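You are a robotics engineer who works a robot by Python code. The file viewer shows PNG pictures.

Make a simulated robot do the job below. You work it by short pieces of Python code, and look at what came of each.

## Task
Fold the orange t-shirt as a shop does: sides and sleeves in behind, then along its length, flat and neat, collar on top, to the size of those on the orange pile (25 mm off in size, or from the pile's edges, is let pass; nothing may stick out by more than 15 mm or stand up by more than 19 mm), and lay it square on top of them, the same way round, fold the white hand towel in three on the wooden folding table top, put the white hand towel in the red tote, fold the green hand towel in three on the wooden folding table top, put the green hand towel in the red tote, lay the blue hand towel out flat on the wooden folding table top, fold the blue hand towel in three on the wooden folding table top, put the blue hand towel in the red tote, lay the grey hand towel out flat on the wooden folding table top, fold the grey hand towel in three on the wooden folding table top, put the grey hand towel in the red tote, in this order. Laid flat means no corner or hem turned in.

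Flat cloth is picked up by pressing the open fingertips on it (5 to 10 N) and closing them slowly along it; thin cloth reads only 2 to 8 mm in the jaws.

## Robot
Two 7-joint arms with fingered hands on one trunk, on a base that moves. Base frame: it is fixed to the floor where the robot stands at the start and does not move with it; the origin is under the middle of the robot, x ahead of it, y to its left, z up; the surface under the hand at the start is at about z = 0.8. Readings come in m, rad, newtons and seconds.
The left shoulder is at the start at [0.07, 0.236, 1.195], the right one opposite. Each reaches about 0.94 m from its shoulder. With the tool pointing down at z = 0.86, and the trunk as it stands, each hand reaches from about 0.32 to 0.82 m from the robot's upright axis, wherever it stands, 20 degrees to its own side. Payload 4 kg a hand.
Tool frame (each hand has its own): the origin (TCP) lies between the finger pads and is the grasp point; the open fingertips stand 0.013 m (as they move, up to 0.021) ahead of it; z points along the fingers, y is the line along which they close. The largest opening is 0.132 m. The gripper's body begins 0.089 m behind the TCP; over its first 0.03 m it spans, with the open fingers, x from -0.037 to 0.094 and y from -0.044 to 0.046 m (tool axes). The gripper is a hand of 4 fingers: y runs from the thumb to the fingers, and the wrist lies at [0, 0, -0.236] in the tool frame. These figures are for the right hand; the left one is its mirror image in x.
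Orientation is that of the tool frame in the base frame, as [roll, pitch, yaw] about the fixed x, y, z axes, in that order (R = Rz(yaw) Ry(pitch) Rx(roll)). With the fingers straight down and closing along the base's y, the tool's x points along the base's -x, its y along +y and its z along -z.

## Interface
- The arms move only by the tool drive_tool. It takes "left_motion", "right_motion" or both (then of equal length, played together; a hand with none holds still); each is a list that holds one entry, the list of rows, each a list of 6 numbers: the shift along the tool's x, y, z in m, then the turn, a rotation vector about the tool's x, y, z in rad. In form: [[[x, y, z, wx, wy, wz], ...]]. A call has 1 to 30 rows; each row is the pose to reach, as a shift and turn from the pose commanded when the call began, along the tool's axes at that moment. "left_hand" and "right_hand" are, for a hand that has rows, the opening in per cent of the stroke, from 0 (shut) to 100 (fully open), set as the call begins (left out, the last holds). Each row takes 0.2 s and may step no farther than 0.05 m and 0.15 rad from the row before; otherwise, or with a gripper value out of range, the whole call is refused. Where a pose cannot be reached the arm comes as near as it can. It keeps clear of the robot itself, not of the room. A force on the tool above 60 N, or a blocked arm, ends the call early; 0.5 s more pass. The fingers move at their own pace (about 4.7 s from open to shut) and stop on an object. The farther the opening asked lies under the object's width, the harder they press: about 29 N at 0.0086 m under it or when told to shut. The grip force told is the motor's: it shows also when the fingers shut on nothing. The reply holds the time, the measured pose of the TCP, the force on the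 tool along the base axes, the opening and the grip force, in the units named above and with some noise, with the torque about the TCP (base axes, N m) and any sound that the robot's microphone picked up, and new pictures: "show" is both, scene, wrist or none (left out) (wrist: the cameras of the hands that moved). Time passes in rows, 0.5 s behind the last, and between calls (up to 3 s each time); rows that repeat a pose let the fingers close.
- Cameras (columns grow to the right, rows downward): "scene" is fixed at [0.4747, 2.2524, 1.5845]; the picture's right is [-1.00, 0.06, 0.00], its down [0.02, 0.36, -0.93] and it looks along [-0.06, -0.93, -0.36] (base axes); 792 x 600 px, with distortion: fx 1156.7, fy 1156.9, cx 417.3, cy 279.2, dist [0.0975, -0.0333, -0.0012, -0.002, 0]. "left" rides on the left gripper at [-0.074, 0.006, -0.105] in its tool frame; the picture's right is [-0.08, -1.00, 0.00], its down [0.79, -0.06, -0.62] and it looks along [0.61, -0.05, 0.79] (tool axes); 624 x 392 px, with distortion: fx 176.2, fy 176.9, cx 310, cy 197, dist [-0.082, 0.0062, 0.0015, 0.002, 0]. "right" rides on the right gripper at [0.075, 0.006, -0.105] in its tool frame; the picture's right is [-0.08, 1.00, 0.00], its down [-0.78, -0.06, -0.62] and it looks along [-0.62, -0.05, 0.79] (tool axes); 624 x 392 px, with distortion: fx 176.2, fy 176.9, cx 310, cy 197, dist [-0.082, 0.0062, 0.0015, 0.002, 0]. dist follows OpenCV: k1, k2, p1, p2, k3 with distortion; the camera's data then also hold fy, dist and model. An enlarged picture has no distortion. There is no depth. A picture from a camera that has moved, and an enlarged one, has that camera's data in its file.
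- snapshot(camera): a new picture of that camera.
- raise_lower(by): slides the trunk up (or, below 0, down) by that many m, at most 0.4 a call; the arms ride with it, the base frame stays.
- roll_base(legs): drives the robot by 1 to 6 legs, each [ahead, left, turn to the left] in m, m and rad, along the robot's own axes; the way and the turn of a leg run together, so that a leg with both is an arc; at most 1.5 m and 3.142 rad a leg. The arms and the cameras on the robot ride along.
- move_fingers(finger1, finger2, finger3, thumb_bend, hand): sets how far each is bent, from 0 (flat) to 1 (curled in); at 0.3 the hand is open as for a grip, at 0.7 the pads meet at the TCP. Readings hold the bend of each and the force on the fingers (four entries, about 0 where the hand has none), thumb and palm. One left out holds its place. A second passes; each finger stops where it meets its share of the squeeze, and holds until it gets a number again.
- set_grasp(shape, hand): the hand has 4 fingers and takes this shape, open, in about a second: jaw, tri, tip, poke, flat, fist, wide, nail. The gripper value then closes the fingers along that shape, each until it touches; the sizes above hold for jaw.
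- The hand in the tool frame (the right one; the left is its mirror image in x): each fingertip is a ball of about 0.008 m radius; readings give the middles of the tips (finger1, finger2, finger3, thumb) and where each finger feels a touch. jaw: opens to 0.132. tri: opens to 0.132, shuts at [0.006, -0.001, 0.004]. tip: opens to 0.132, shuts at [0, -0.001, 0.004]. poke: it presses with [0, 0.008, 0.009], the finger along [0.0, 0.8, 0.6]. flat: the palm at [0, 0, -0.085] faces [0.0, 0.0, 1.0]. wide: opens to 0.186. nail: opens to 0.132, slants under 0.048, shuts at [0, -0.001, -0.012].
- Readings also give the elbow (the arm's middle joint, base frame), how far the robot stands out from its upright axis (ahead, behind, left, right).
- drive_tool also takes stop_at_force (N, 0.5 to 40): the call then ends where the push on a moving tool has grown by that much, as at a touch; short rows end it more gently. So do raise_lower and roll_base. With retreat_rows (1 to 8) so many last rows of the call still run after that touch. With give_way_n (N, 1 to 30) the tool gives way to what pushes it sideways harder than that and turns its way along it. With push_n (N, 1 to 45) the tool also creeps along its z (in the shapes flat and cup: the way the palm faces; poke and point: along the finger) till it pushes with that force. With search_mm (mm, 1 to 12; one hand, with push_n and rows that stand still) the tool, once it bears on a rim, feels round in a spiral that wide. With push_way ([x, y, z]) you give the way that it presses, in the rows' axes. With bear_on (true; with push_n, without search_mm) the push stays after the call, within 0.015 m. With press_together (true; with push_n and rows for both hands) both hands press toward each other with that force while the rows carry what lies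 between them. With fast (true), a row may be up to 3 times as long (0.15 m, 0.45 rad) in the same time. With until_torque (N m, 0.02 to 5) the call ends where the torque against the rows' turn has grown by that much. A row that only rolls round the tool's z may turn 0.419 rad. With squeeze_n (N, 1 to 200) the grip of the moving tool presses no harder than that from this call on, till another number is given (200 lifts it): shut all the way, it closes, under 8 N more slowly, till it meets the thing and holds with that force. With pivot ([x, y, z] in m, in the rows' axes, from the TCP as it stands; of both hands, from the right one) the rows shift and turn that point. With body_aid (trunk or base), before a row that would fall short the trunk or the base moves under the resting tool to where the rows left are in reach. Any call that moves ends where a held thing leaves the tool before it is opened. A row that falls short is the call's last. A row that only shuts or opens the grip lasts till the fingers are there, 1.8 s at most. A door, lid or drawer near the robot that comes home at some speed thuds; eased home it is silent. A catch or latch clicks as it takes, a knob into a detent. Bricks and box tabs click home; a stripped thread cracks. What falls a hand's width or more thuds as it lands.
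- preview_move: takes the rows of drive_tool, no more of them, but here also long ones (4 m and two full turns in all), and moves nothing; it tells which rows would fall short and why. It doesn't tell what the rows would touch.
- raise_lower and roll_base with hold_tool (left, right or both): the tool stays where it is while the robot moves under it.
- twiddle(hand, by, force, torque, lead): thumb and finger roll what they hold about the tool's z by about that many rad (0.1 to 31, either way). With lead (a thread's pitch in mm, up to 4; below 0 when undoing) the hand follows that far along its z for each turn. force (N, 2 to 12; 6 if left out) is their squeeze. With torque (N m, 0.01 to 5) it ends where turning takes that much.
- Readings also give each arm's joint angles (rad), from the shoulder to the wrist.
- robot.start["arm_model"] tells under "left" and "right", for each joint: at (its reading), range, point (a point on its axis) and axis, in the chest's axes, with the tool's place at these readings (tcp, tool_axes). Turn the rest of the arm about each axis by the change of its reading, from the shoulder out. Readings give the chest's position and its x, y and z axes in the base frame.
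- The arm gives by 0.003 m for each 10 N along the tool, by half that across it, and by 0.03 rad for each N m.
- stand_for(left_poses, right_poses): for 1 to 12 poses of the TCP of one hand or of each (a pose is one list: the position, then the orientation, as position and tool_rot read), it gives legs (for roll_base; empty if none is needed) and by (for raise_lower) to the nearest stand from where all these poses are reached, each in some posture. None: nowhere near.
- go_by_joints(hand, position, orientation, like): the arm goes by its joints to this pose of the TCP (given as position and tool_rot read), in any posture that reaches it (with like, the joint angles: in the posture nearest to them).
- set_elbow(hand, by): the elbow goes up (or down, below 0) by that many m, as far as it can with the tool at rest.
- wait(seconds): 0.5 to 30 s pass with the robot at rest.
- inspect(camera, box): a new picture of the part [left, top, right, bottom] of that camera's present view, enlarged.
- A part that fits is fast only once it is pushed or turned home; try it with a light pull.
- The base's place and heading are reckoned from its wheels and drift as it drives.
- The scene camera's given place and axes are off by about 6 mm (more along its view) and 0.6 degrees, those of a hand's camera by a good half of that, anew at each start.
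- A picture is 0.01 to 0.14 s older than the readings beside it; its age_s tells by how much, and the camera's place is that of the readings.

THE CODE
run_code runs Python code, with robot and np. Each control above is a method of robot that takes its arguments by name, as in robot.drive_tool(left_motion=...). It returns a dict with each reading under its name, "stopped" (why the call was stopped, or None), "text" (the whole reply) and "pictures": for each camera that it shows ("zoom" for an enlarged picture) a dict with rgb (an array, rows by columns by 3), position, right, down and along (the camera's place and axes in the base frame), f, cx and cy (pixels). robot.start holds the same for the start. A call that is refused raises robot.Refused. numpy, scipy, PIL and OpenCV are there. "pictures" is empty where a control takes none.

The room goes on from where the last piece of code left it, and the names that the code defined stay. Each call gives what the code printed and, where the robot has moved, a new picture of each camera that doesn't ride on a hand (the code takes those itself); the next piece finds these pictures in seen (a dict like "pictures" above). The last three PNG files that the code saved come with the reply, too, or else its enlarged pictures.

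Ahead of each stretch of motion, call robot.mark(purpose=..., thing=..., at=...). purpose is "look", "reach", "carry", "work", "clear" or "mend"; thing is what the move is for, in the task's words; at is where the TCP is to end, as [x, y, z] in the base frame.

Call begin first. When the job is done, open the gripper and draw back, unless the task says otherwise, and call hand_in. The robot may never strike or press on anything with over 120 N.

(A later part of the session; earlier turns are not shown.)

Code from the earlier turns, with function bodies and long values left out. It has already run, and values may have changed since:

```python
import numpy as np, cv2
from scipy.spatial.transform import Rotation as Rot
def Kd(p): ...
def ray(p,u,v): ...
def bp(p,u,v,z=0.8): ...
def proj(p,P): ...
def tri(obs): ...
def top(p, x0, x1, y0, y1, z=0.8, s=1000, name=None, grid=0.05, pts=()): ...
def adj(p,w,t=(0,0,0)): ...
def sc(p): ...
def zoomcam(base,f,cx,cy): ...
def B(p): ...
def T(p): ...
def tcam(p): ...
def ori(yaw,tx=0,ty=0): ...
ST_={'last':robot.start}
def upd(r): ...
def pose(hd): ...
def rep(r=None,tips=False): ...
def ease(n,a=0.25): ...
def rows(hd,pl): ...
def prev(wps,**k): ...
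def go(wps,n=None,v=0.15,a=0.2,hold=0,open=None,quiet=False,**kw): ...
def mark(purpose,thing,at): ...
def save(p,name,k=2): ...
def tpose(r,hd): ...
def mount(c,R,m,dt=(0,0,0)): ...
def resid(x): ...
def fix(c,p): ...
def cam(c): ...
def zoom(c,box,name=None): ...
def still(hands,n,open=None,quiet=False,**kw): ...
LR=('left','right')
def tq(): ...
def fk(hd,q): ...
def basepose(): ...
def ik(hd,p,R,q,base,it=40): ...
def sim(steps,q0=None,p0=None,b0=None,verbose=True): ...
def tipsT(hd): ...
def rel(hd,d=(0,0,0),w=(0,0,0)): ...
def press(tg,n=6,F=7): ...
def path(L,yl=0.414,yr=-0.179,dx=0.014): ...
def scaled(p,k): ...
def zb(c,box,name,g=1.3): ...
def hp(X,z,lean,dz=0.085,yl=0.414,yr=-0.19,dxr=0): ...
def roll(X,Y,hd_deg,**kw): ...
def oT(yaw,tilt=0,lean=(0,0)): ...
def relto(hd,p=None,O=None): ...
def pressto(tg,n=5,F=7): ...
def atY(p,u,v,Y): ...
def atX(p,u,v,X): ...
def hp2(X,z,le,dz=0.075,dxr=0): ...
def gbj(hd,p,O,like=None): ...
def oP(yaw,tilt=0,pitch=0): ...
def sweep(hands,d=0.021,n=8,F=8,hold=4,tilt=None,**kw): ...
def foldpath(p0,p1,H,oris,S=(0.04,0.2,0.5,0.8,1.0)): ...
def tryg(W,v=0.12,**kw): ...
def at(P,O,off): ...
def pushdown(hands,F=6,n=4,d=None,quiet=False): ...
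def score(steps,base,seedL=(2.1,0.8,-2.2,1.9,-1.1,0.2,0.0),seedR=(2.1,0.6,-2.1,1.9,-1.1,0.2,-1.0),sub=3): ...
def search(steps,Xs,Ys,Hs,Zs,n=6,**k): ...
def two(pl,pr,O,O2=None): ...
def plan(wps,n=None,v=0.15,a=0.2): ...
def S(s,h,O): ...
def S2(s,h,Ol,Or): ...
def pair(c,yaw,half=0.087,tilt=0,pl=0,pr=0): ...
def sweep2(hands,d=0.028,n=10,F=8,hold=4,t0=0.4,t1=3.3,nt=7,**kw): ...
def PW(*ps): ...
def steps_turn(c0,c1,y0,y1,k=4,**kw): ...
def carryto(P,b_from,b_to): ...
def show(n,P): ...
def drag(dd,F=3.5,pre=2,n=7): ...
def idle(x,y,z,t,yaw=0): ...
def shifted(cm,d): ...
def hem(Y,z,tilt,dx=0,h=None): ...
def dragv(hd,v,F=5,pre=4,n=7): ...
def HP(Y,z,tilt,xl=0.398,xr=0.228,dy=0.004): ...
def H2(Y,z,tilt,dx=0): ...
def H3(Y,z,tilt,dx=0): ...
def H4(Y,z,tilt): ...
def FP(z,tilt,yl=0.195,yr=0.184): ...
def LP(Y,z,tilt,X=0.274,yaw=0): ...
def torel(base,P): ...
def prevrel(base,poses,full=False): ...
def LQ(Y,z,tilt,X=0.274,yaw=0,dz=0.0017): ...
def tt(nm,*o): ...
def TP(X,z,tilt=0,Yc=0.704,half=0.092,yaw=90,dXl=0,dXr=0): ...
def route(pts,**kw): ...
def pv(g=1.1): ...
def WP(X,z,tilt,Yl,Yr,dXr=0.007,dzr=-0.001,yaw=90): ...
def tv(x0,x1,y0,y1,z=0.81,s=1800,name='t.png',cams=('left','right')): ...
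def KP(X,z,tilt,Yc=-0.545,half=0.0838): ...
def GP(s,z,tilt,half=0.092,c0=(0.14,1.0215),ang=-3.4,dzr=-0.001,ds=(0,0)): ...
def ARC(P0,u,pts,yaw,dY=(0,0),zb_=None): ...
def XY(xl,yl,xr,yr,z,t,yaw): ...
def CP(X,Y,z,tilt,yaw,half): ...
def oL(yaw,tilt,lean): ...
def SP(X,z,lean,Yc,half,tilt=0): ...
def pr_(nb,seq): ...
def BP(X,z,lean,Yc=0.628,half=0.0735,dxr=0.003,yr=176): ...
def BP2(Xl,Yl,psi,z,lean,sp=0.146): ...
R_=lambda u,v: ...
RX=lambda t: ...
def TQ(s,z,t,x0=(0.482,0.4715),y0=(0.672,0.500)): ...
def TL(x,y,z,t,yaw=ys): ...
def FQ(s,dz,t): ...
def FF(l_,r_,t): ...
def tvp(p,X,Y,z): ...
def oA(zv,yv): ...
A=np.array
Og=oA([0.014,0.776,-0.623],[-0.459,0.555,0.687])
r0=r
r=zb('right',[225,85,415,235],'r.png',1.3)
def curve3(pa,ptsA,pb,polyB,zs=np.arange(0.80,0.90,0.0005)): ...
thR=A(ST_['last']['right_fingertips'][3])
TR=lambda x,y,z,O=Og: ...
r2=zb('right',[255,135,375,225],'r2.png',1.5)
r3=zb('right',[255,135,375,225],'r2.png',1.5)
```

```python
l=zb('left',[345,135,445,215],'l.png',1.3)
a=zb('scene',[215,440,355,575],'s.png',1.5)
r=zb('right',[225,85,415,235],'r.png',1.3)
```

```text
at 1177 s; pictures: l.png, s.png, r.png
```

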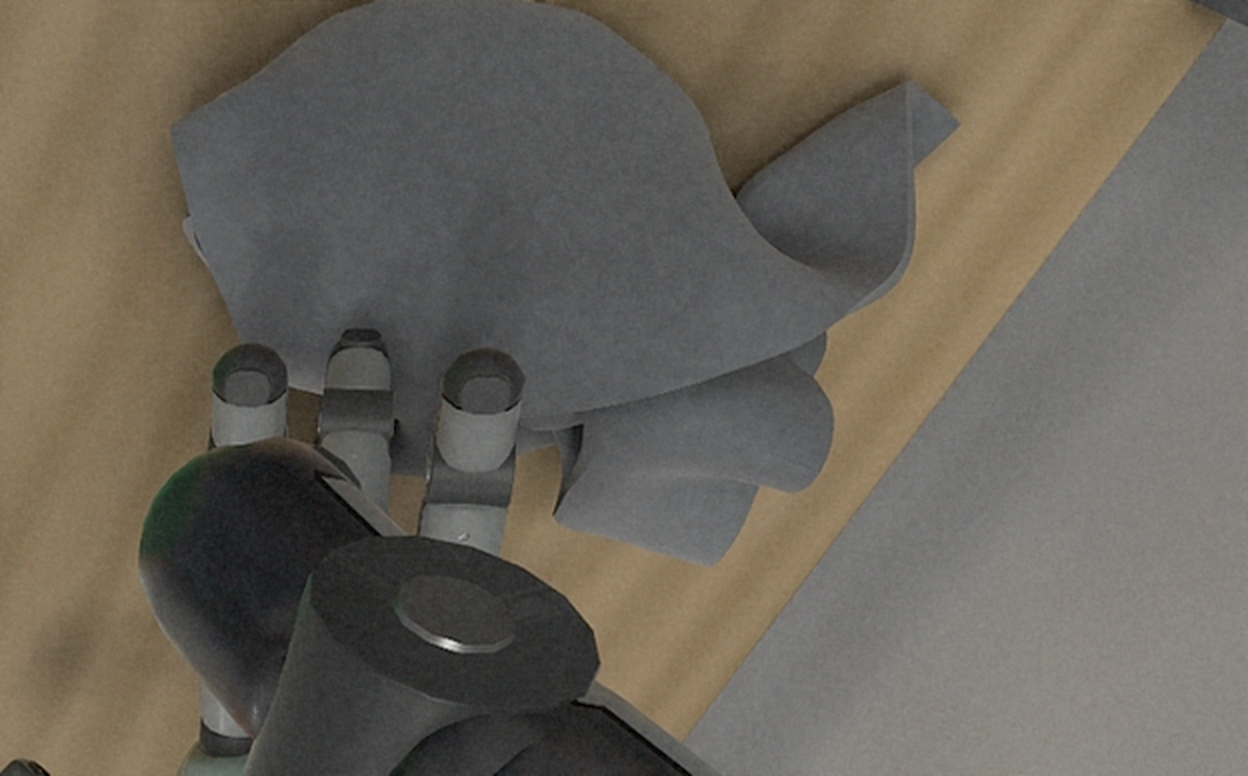

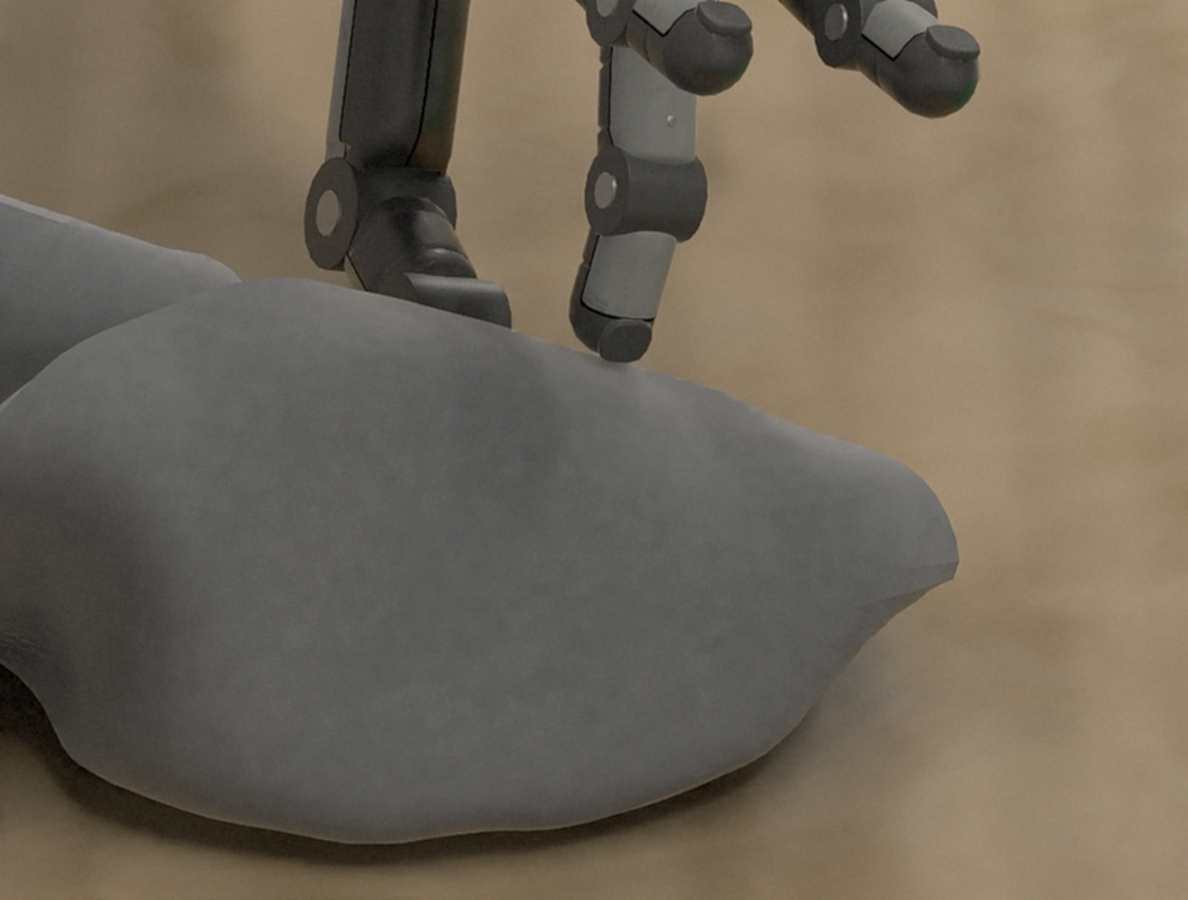

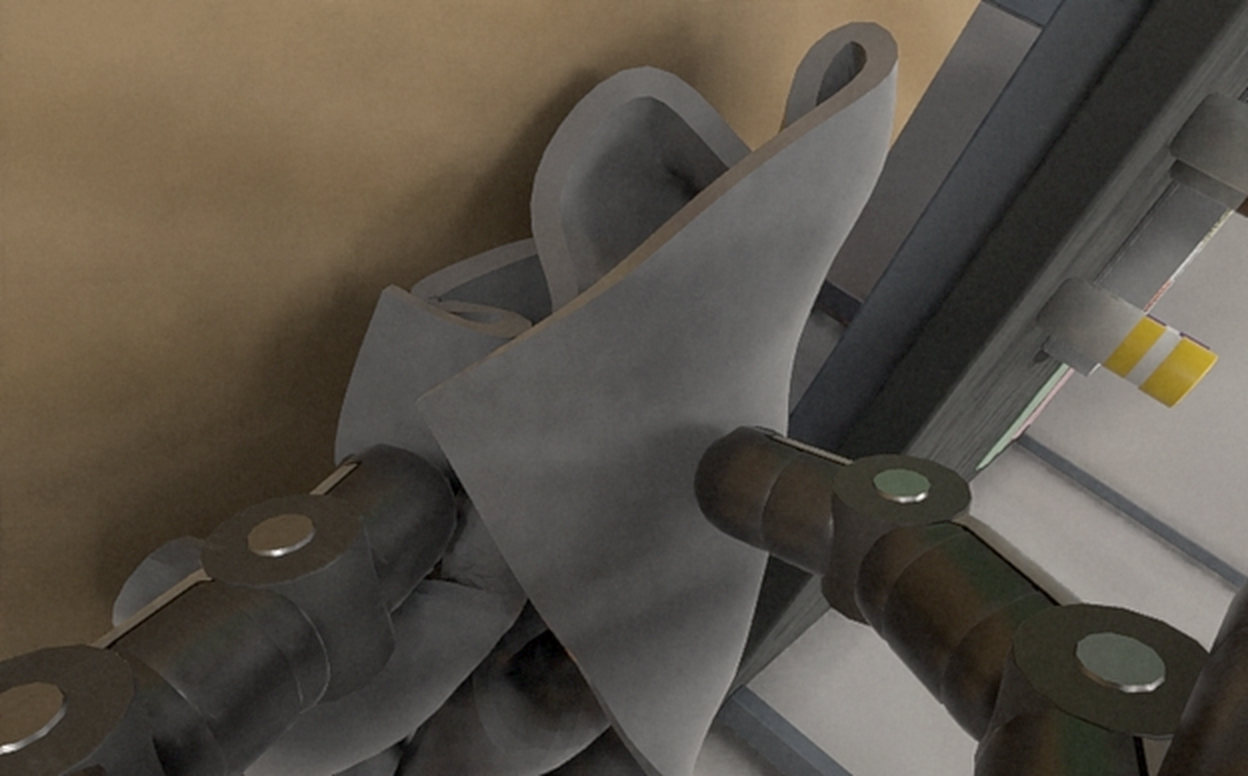

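```python
for z in (0.815,0.82,0.825,0.83,0.835,0.84): 
    P=bp(r3,312,215,z);print(P.round(4),proj(l,P).round(0))
print('hem');print(curve3(r,[(450,470),(490,545),(530,605),(575,670),(610,722),(650,765)],l,[(400,440),(470,437),(530,428),(600,410),(700,381),(825,337)]).round(3))
print('long');print(curve3(r,[(480,360),(560,312),(650,245),(750,170),(860,90)],l,[(172,130),(188,215),(215,280),(245,345),(280,400)]).round(3))
for nm,q in zip(['f2','th'],tipsT('right')[[1,3]]): print(nm,proj(l,q).round(0),proj(r3,q).round(0))
```

```text
[0.6918 0.9304 0.815 ] [[305. 387.]]
[0.6874 0.924  0.82  ] [[290. 413.]]
[0.683  0.9177 0.825 ] [[274. 440.]]
[0.6786 0.9113 0.83  ] [[258. 467.]]
[0.6742 0.905  0.835 ] [[242. 494.]]
[0.6698 0.8986 0.84  ] [[225. 522.]]
hem
[[ 0.699  0.932  0.823 73.125]
 [ 0.705  0.933  0.834 33.08 ]
 [ 0.708  0.932  0.845  2.202]
 [ 0.718  0.94   0.853  1.503]
 [ 0.728  0.948  0.861  1.205]
 [ 0.741  0.96   0.869  2.746]]
long
[[0.68  0.931 0.822 0.162]
 [0.672 0.939 0.826 1.239]
 [0.661 0.951 0.828 0.496]
 [0.649 0.966 0.829 0.554]
 [0.635 0.984 0.831 1.297]]
f2 [[352. 375.]] [[872. 331.]]
th [[348. 410.]] [[279. 377.]]
at 1177 s; pictures: none, as the robot has not moved
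```

```python
p_,_=pose('right')
go({'right':[(p_+[-0.004,0.004,0.001],Og)]},n=5,hold=5,open=0)
print(tipsT('right').round(4))
r=zb('right',[235,105,405,235],'r.png',1.3)
```

```text
t 1181.4 stopped None base [-0.028, 0.7733, 0.268] chest z 1.2391
  left [0.5004 1.0661 1.0999] z [ 0.09  0.01 -1.  ] y [-0.99 -0.07 -0.09] F [-0.9 -0.   1.6] w 0.0444 g 0.1 ff [0.0, 0.1, 0.0, 0.1, 0.1, 0.0] q [ 2.39  0.66 -2.12  1.96 -1.28  0.49 -0.46] elb [0.24 1.24 1.44]
  right [0.6882 0.9434 0.8424] z [ 0.01  0.78 -0.63] y [-0.46  0.56  0.69] F [-1.3  0.3  3. ] w 0.0 g 28.6 ff [0.1, 0.0, 0.1, 0.0, 0.0, 0.1] q [ 1.3   0.38 -1.73  1.14 -0.48  0.38  0.57] elb [0.48 0.51 1.15]
[[0.6323 0.9835 0.8859]
 [0.6834 0.954  0.8454]
 [0.6732 0.9959 0.9025]
 [0.693  0.9421 0.834 ]]
at 1181 s; pictures: scene, r.png
```

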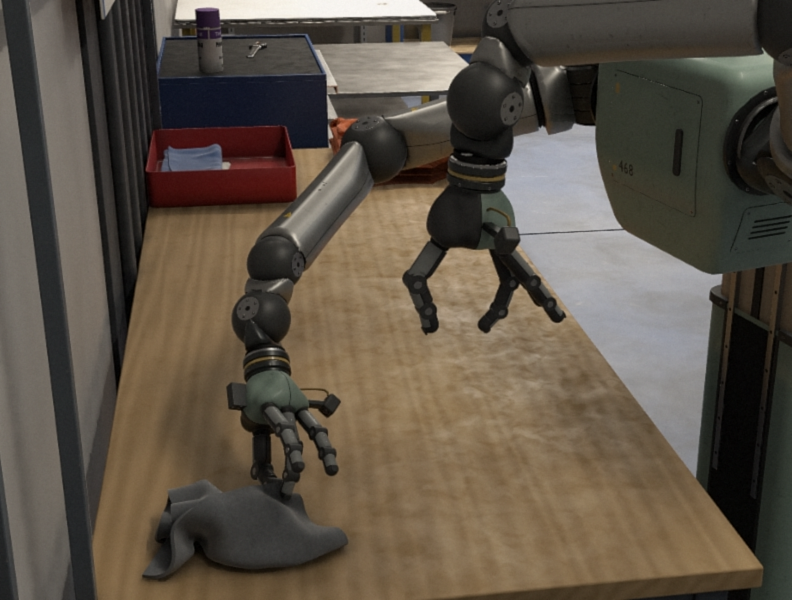

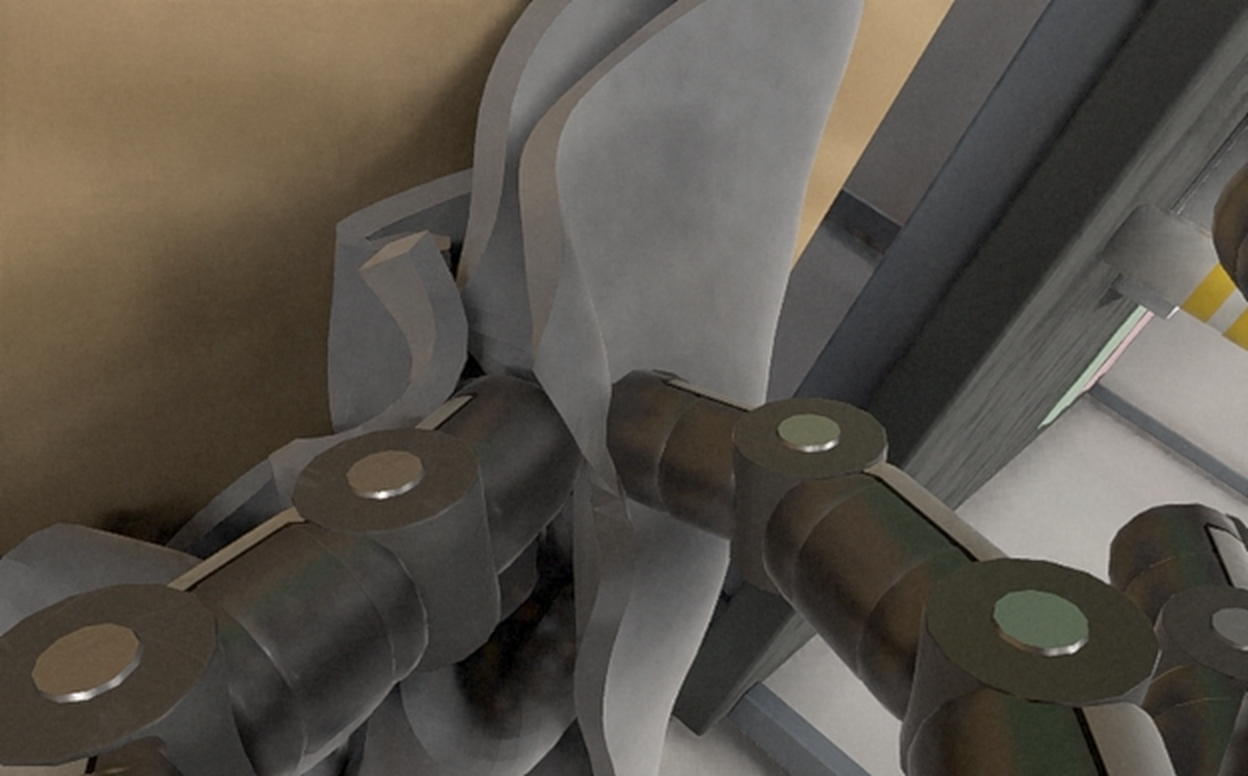

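```python
mark('carry','grey hand towel',(0.57,0.77,1.35))
tryg({'right':[(A([0.684,0.938,0.91]),oA([0.01,0.65,-0.76],[-0.46,0.66,0.58])),(A([0.66,0.90,1.04]),oP(45,-15)),(A([0.615,0.83,1.21]),oP(72,8)),(A([0.57,0.77,1.35]),oP(92,22))]},v=0.14,a=0.35)
a=zb('scene',[200,0,520,420],'s.png',1.4)
l=zb('left',None,'l.png',1.2)
```

```text
t 1188.1 stopped None base [-0.028, 0.7733, 0.268] chest z 1.2385
  left [0.5005 1.0661 1.0997] z [ 0.09  0.01 -1.  ] y [-0.99 -0.07 -0.09] F [-0.5 -0.5  1.7] w 0.0444 g 0.0 ff [0.1, 0.0, 0.0, 0.0, 0.1, 0.0] q [ 2.39  0.65 -2.12  1.96 -1.28  0.49 -0.46] elb [0.24 1.24 1.44]
  right [0.5684 0.7682 1.3488] z [ 0.38  0.01 -0.93] y [-0.93 -0.03 -0.38] F [ 0.1 -0.2 -0.3] w 0.0 g 29.0 ff [0.0, 0.1, 0.1, 0.0, 0.0, 0.0] q [ 2.87  0.2  -2.18  1.58 -1.28  0.86 -0.24] elb [0.27 0.53 1.57]
at 1190 s; pictures: scene, s.png, l.png
```

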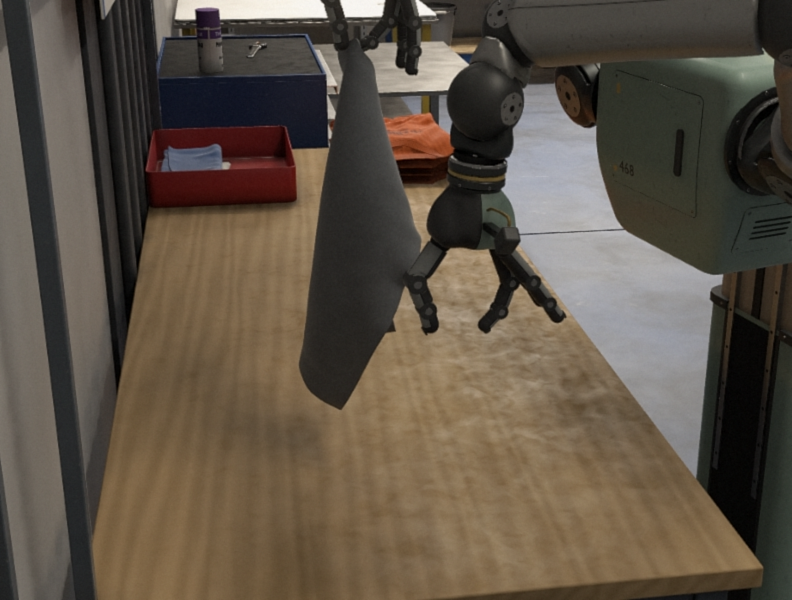

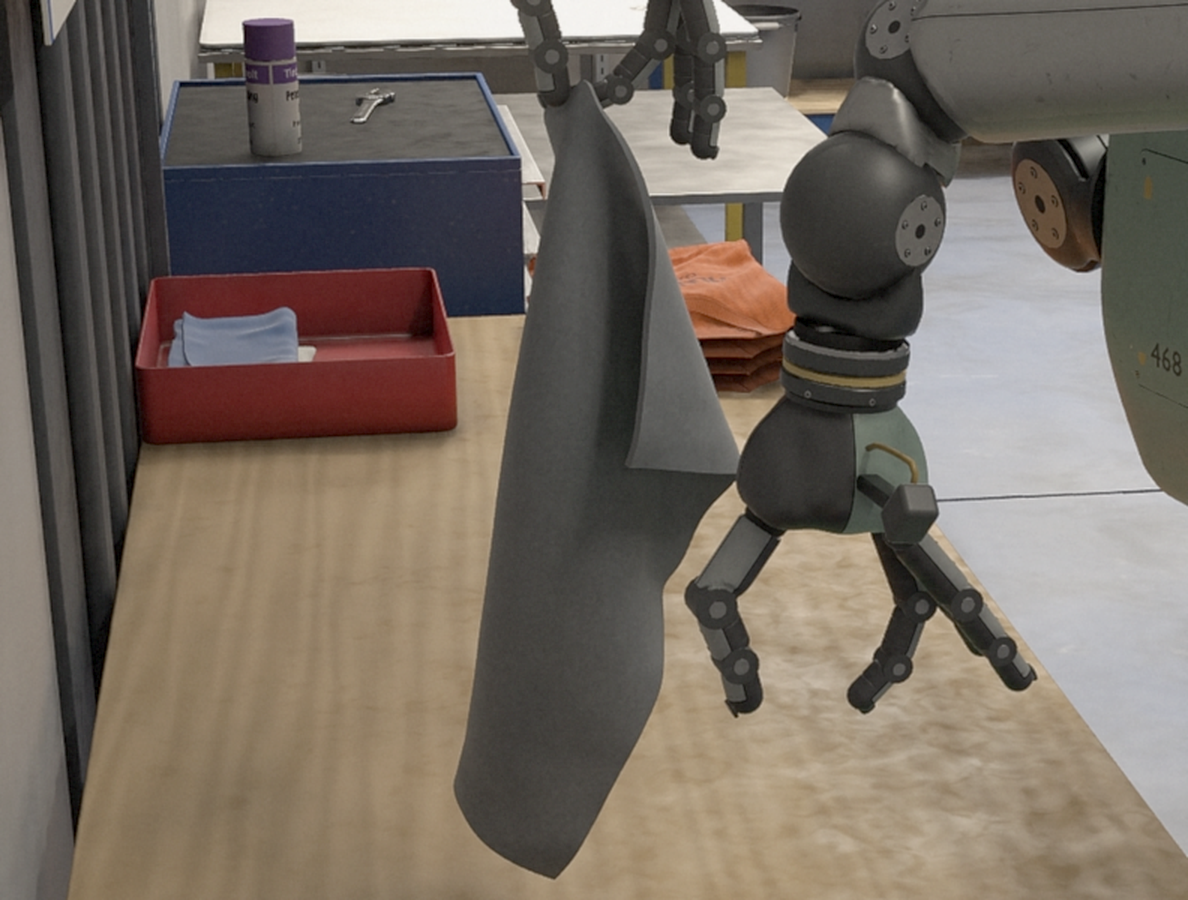

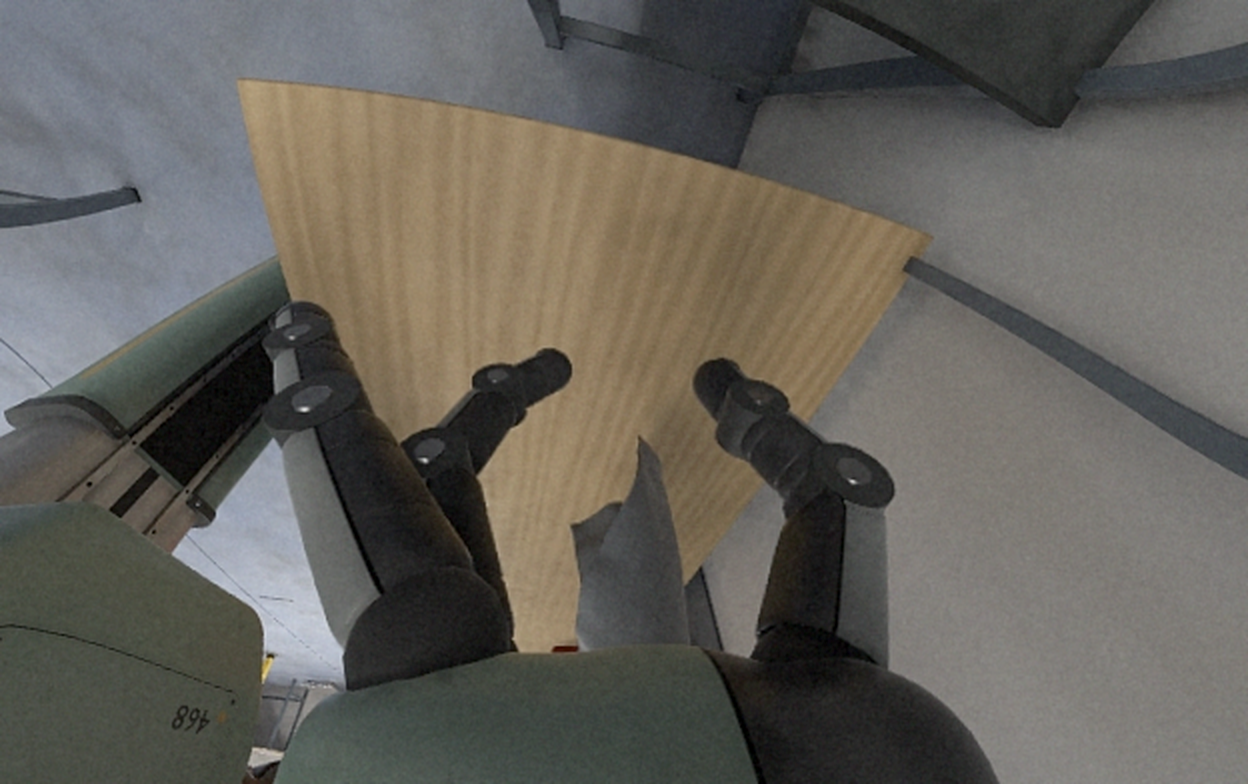

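```python
r=zb('right',[190,60,430,260],'r.png',1.3)
a=zb('scene',[320,130,450,280],'s.png',1.5)
print(np.round(r['position'],3))
```

```text
[0.526 0.7   1.444]
at 1194 s; pictures: r.png, s.png
```

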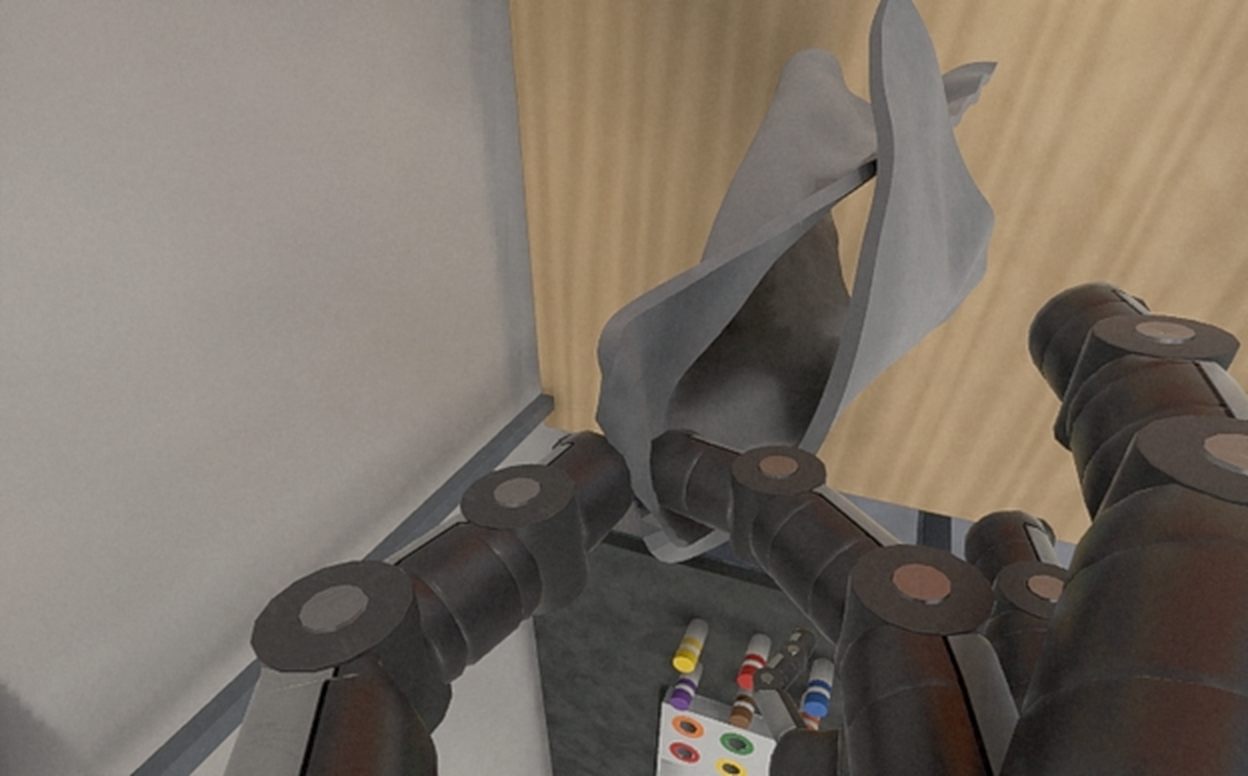

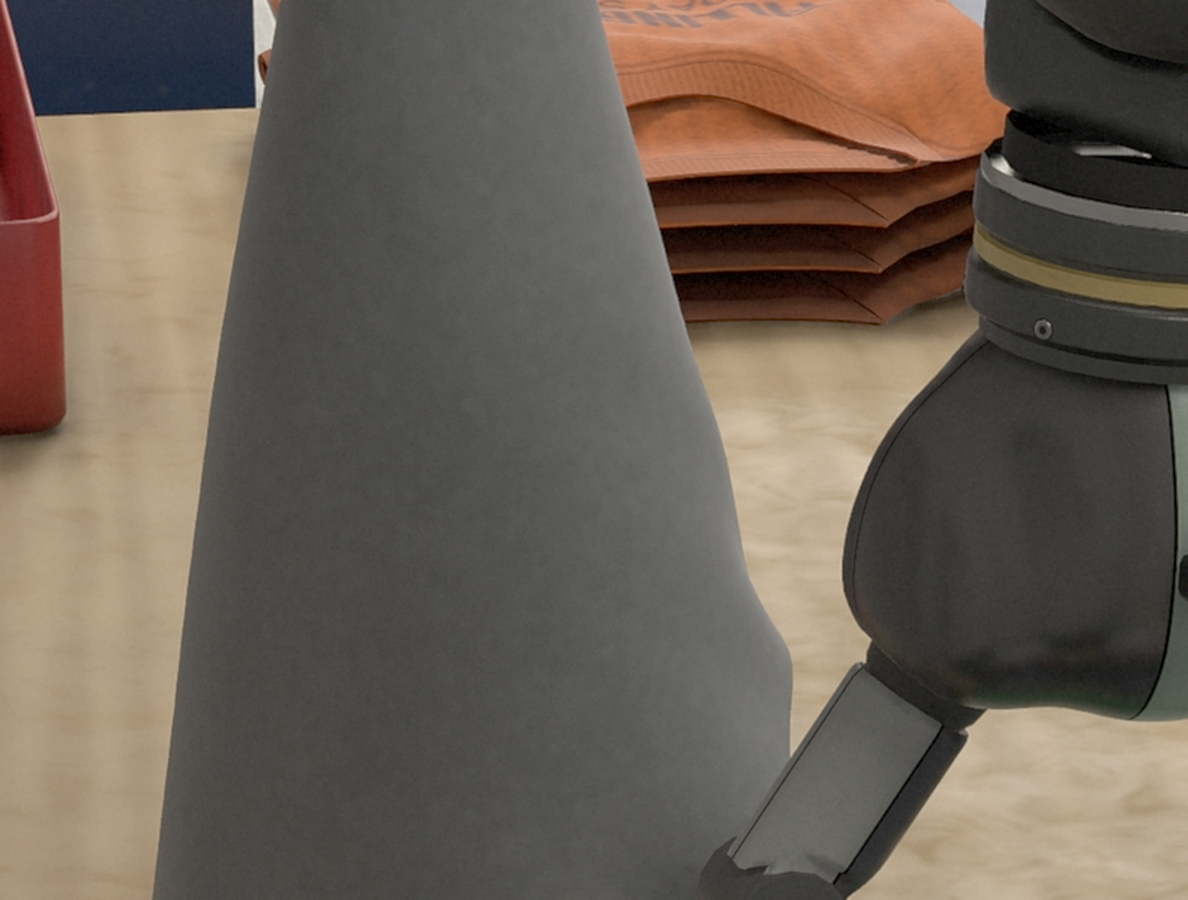

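```python
r=zb('right',[270,10,450,190],'r.png',1.3)
a=zb('scene',[250,10,470,420],'s.png',1.5)
for h in LR: print(h,[j['range'] for j in robot.start['arm_model'][h]['joints']] if 'joints' in robot.start['arm_model'][h] else robot.start['arm_model'][h])
```

```text
left {'at': [0.37891, 2.14955, 0.05341, 2.46528, -1.39626, 0.69586, -2.28778], 'range': [[-1.15192, 2.96706], [-0.40143, 2.56563], [-2.56563, 2.56563], [0.03491, 2.51327], [-1.46608, 1.46608], [-2.00713, 2.00713], [-3.00197, 3.00197]], 'point': [[0.0675, 0.1603, 0.0007], [0.0675, 0.2336, 0.0008], [0.0463, 0.3207, 0.0539], [0.0254, 0.5232, 0.1906], [0.2478, 0.3509, 0.1718], [0.2855, 0.3841, 0.1116], [0.2853, 0.3843, 0.0566]], 'axis': [[0.0, -1.0, -0.0016], [0.9283, -0.0006, 0.3718], [0.2034, -0.8363, -0.5091], [0.3603, 0.5474, -0.7553], [-0.5827, -0.5002, -0.6405], [-0.6548, 0.7558, 0.0056], [0.0041, -0.0038, 1.0]], 'slides': [False, False, False, False, False, False, False], 'tcp': [0.2846, 0.385, -0.1248], 'tool_axes': [[-1.0, 0.0031, 0.0041], [0.0031, 1.0, 0.0038], [-0.0041, 0.0038, -1.0]]}
right {'at': [2.20557, 0.13038, -1.66295, 2.12145, -1.21719, 0.52116, 2.05303], 'range': [[-1.15192, 2.96706], [-0.40143, 2.56563], [-2.56563, 2.56563], [0.03491, 2.51327], [-1.46608, 1.46608], [-2.00713, 2.00713], [-3.00197, 3.00197]], 'point': [[0.0675, -0.1642, 0.0002], [0.0675, -0.2374, 0.0], [0.1505, -0.2511, 0.0615], [0.3493, -0.252, 0.2049], [0.2944, 0.0157, 0.1355], [0.3296, 0.0338, 0.0677], [0.3301, 0.0337, 0.0127]], 'axis': [[0.0, -1.0, -0.0016], [0.5946, 0.0013, -0.804], [0.7972, -0.131, 0.5894], [-0.5825, 0.0899, 0.8078], [0.7625, 0.4049, 0.5047], [-0.466, 0.8848, -0.0058], [0.0097, -0.0015, -1.0]], 'slides': [False, False, False, False, False, False, False], 'tcp': [0.3319, 0.0335, -0.1686], 'tool_axes': [[-0.9999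, -0.0026, -0.0097], [-0.0026, 1.0, -0.0015], [0.0097, -0.0015, -1.0]]}
at 1194 s; pictures: r.png, s.png
```

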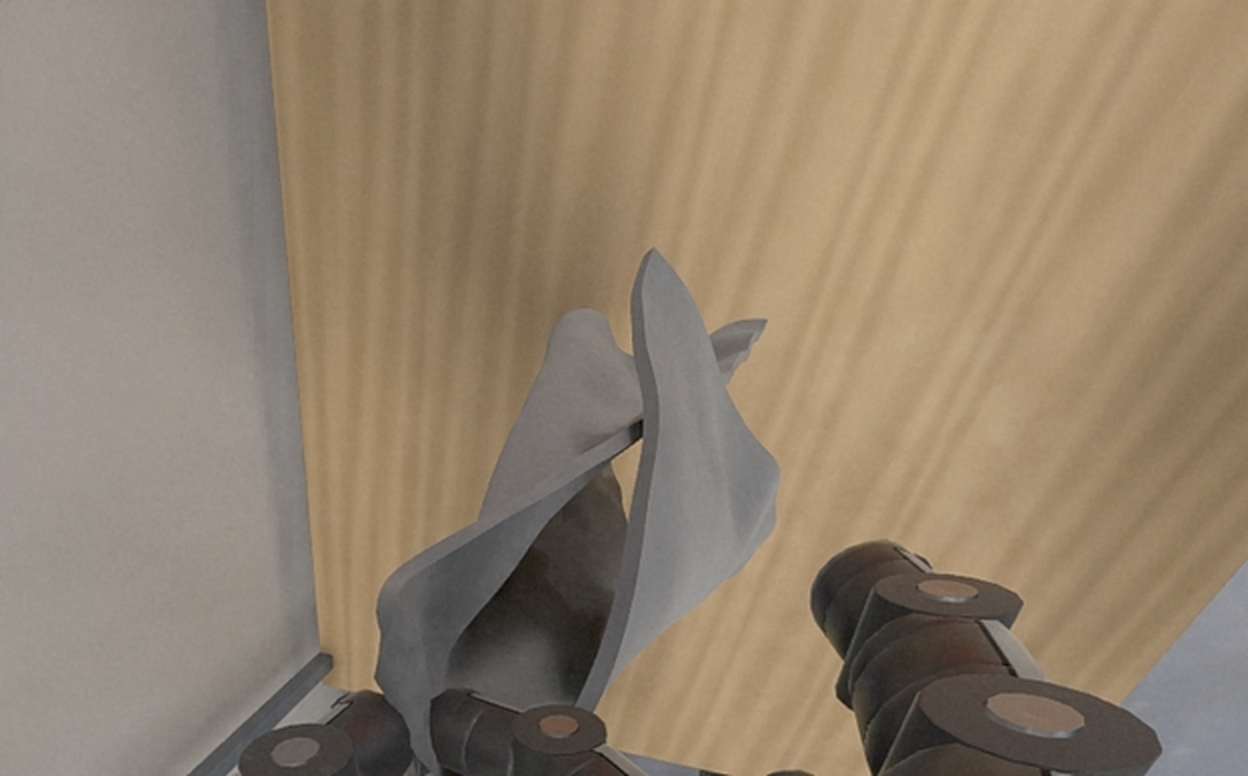

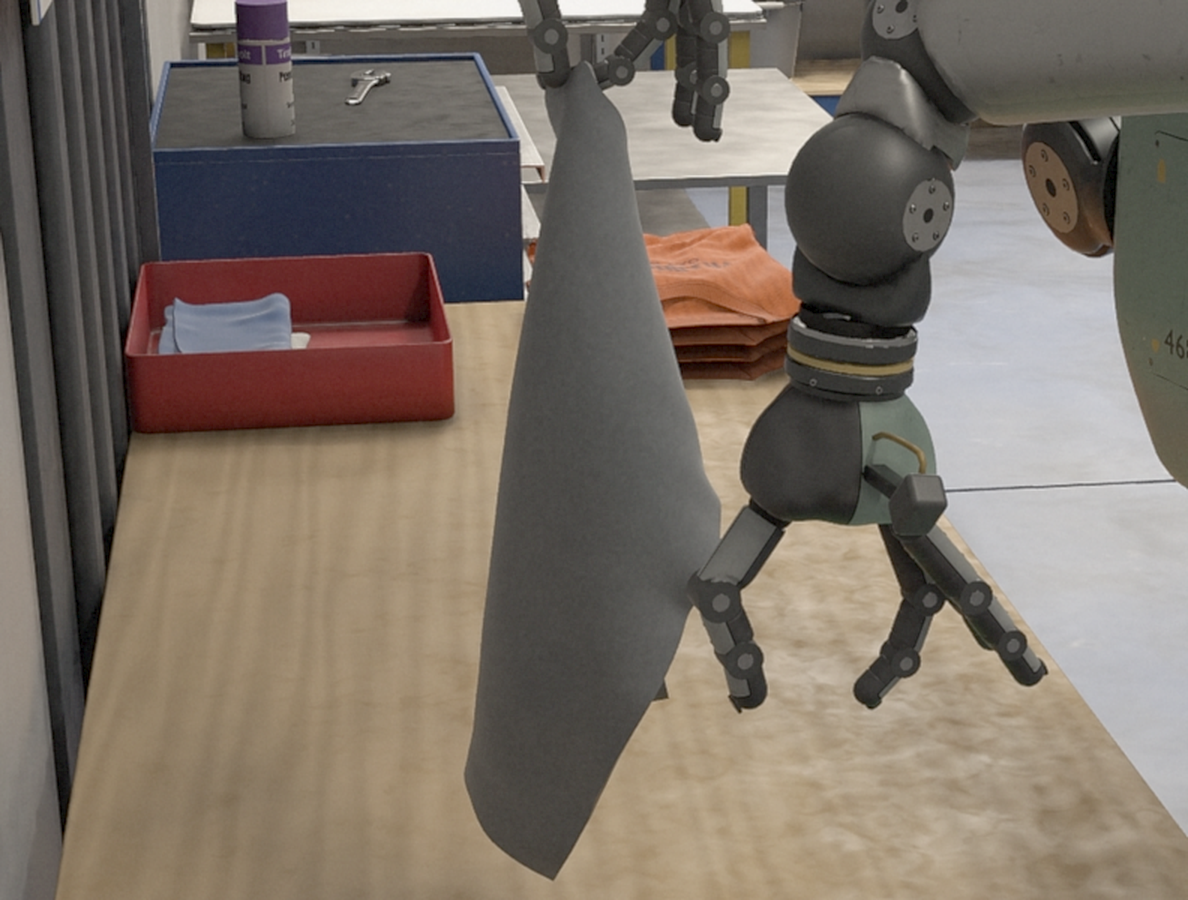

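```python
pp=pose('right')[0]
for z in (1.11,1.125,1.14): 
    P=bp(r,654,250,z);print(P.round(3),np.linalg.norm(P-pp).round(3))
print('long edge pts',bp(r,712,350,1.10).round(3),bp(r,779,470,1.075).round(3),bp(r,774,530,1.06).round(3))
print('hem pts',bp(r,632,310,1.16).round(3),bp(r,650,450,1.22).round(3),bp(r,610,650,1.29).round(3))
print('low corner',bp(r,766,320,0.95).round(3))
```

```text
[0.561 0.69  1.11 ] 0.251
[0.559 0.691 1.125] 0.237
[0.558 0.691 1.14 ] 0.223
long edge pts [0.533 0.723 1.1  ] [0.493 0.772 1.075] [0.486 0.802 1.06 ]
hem pts [0.56  0.707 1.16 ] [0.542 0.739 1.22 ] [0.538 0.771 1.29 ]
low corner [0.51 0.72 0.95]
at 1194 s; pictures: none, as the robot has not moved
```

```python
def oW(head,pitch):
    "left hand pointing into a wing that heads 'head' deg, pitched down; fingers on the wing's left side"
    h=np.radians(head);p=np.radians(pitch)
    return oA([-np.cos(h)*np.cos(p),-np.sin(h)*np.cos(p),-np.sin(p)],[-np.sin(h),np.cos(h),0])
b=basepose();L0=pose('left')
for cz in (1.238,1.33,1.42):
  for X,t in ((0.60,15),(0.60,5),(0.56,15)):
    dz=cz-1.238
    seq=[{'left':(L0[0]+[0,0,dz*0.7],L0[1]),'right':(A([0.58,0.77,1.35+dz*0.6]),oP(20,15))},
         {'left':(A([X-0.13,0.93,1.21]),oW(150,35)),'right':(A([X,0.77,1.33]),oP(-58,t))},
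         {'left':(A([X-0.007,0.832,1.13]),oW(155,30)),'right':(A([X,0.77,1.33]),oP(-58,t))}]
    print(X,t,end=' ');pr_(A([b[0],b[1],b[2],cz]),seq)
```

```text
0.6 15 [0.043, 0.773, 10.105, 1.238] left hand would fall short: row 2 (row 2: joint 4 at its end (1 is at the shoulder); short by 0.017 m and 0.122 rad; another posture of the  | right hand would fall short: row 1, 2, 3 (row 1: joint 3, 5 at its end (1 is at the shoulder); short by 0.005 m and 0.419 rad; the last pose
0.6 5 [0.043, 0.773, 10.105, 1.238] left hand would fall short: row 2 (row 2: joint 4 at its end (1 is at the shoulder); short by 0.017 m and 0.122 rad; another posture of the  | right hand would fall short: row 1, 2, 3 (row 1: joint 3, 5 at its end (1 is at the shoulder); short by 0.005 m and 0.419 rad; the last pose
0.56 15 [0.043, 0.773, 10.105, 1.238] left hand would fall short: row 2, 3 (row 2: joint 4 at its end (1 is at the shoulder); short by 0.045 m and 0.314 rad; another posture of t | right hand would fall short: row 1, 2, 3 (row 1: joint 3, 5 at its end (1 is at the shoulder); short by 0.005 m and 0.419 rad; the last pose
0.6 15 [0.043, 0.773, 10.105, 1.33] left hand would fall short: row 2, 3 (row 2: joint 4 at its end (1 is at the shoulder); short by 0.03 m and 0.279 rad; another posture of th | right hand would fall short: row 1, 2, 3 (row 1: joint 3, 5 at its end (1 is at the shoulder); short by 0.005 m and 0.192 rad; the last pose
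0.6 5 [0.043, 0.773, 10.105, 1.33] left hand would fall short: row 2, 3 (row 2: joint 4 at its end (1 is at the shoulder); short by 0.03 m and 0.279 rad; another posture of th | right hand would fall short: row 1, 2 (row 1: joint 3, 5 at its end (1 is at the shoulder); short by 0.005 m and 0.192 rad; another posture 
0.56 15 [0.043, 0.773, 10.105, 1.33] left hand would fall short: row 2, 3 (row 2: joint 4 at its end (1 is at the shoulder); short by 0.052 m and 0.436 rad; another posture of t | right hand would fall short: row 1, 2, 3 (row 1: joint 3, 5 at its end (1 is at the shoulder); short by 0.005 m and 0.192 rad; the last pose
0.6 15 [0.043, 0.773, 10.105, 1.42] left hand would fall short: row 2, 3 (row 2: joint 4 at its end (1 is at the shoulder); short by 0.03 m and 0.279 rad; another posture of th | right hand would fall short: row 2 (row 2: joint 3, 5 at its end (1 is at the shoulder); short by 0.09 m and 0.96 rad; another posture of th
0.6 5 [0.043, 0.773, 10.105, 1.42] left hand would fall short: row 2, 3 (row 2: joint 4 at its end (1 is at the shoulder); short by 0.03 m and 0.279 rad; another posture of th
0.56 15 [0.043, 0.773, 10.105, 1.42] left hand would fall short: row 2, 3 (row 2: joint 4 at its end (1 is at the shoulder); short by 0.053 m and 0.454 rad; another posture of t
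at 1194 s; pictures: scene
```

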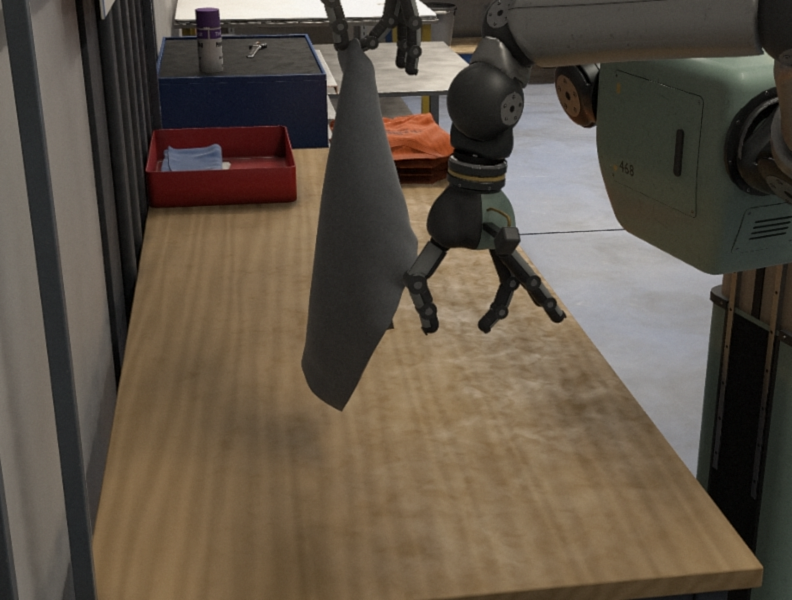

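```python
def oY(yaw,lean,dirn=10):
    d=np.radians(dirn);return Rot.from_rotvec(np.radians(lean)*A([np.sin(d),-np.cos(d),0]))*oP(yaw,0)
print(oY(92,22).apply([0,0,1]).round(2))
for X,Y,ln,dr in ((0.66,0.70,22,20),(0.66,0.70,15,30),(0.68,0.72,22,30),(0.64,0.66,15,30)):
  for yw in (-60,-80):
    hd=309+(yw-92);hh=np.radians(hd);u_=A([np.cos(hh),np.sin(hh),0]);off_=Rot.from_euler('z',np.radians(yw-92)).apply([-0.009,-0.077,0]);P=A([X,Y,1.125])+off_-0.025*u_
    seq=[{'left':L0,'right':(A([0.61,0.74,1.335]),oY(20,ln,dr))},
         {'left':(P+0.08*u_+[0,0,0.04],oW(hd,28)),'right':(A([X,Y,1.325]),oY(yw,ln,dr))},
         {'left':(P,oW(hd,28)),'right':(A([X,Y,1.325]),oY(yw,ln,dr))}]
    print(X,Y,ln,dr,yw,end=' ');pr_(b,seq)
```

```text
[ 0.37  0.07 -0.93]
0.66 0.7 22 20 -60 [0.043, 0.773, 10.105, 1.238] every row is in reach
0.66 0.7 22 20 -80 [0.043, 0.773, 10.105, 1.238] every row is in reach
0.66 0.7 15 30 -60 [0.043, 0.773, 10.105, 1.238] every row is in reach
0.66 0.7 15 30 -80 [0.043, 0.773, 10.105, 1.238] every row is in reach
0.68 0.72 22 30 -60 [0.043, 0.773, 10.105, 1.238] every row is in reach
0.68 0.72 22 30 -80 [0.043, 0.773, 10.105, 1.238] every row is in reach
0.64 0.66 15 30 -60 [0.043, 0.773, 10.105, 1.238] every row is in reach
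0.64 0.66 15 30 -80 [0.043, 0.773, 10.105, 1.238] every row is in reach
at 1194 s; pictures: scene
```

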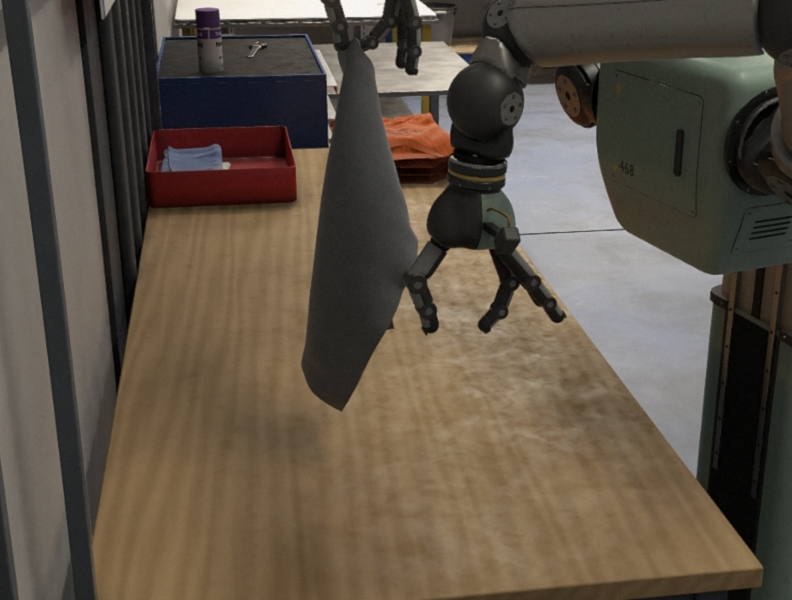

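```python
mark('reach','grey hand towel',(0.62,0.77,1.13))
W={'left':[(A([0.51,1.0,1.135]),oA([0.25,-0.35,-0.9],[-0.93,-0.35,0])),(A([0.52,0.92,1.17]),oW(125,38))],
   'right':[(A([0.615,0.735,1.34]),oY(20,18,20)),(A([0.66,0.70,1.33]),oY(-55,15,30))]}
tryg(W,v=0.1,n=22,hold=3,open={'left':38,'right':None})
a=zb('scene',[170,20,470,420],'s.png',1.5)
r=zb('right',None,'r.png',1.3);l=zb('left',None,'l.png',1.3)
```

```text
t 1199.8 stopped None base [-0.028, 0.7733, 0.268] chest z 1.2374
  left [0.5204 0.9194 1.1706] z [ 0.45 -0.64 -0.62] y [-0.82 -0.57 -0.  ] F [-0.9 -0.3 -0.1] w 0.0495 g 0.2 ff [0.0, 0.1, 0.0, 0.0, 0.0, 0.0] q [ 2.15  1.06 -1.82  2.25 -0.67  0.22  0.31] elb [0.18 1.33 1.34]
  right [0.6601 0.7004 1.3299] z [ 0.23  0.13 -0.97] y [0.79 0.56 0.26] F [-0.6 -0.2  0.1] w 0.0 g 29.0 ff [0.0, 0.1, 0.0, 0.1, 0.0, 0.1] q [ 2.67  0.26 -2.35  1.24 -1.34  0.98  1.93] elb [0.33 0.52 1.53]
at 1200 s; pictures: scene, s.png, r.png, l.png
```

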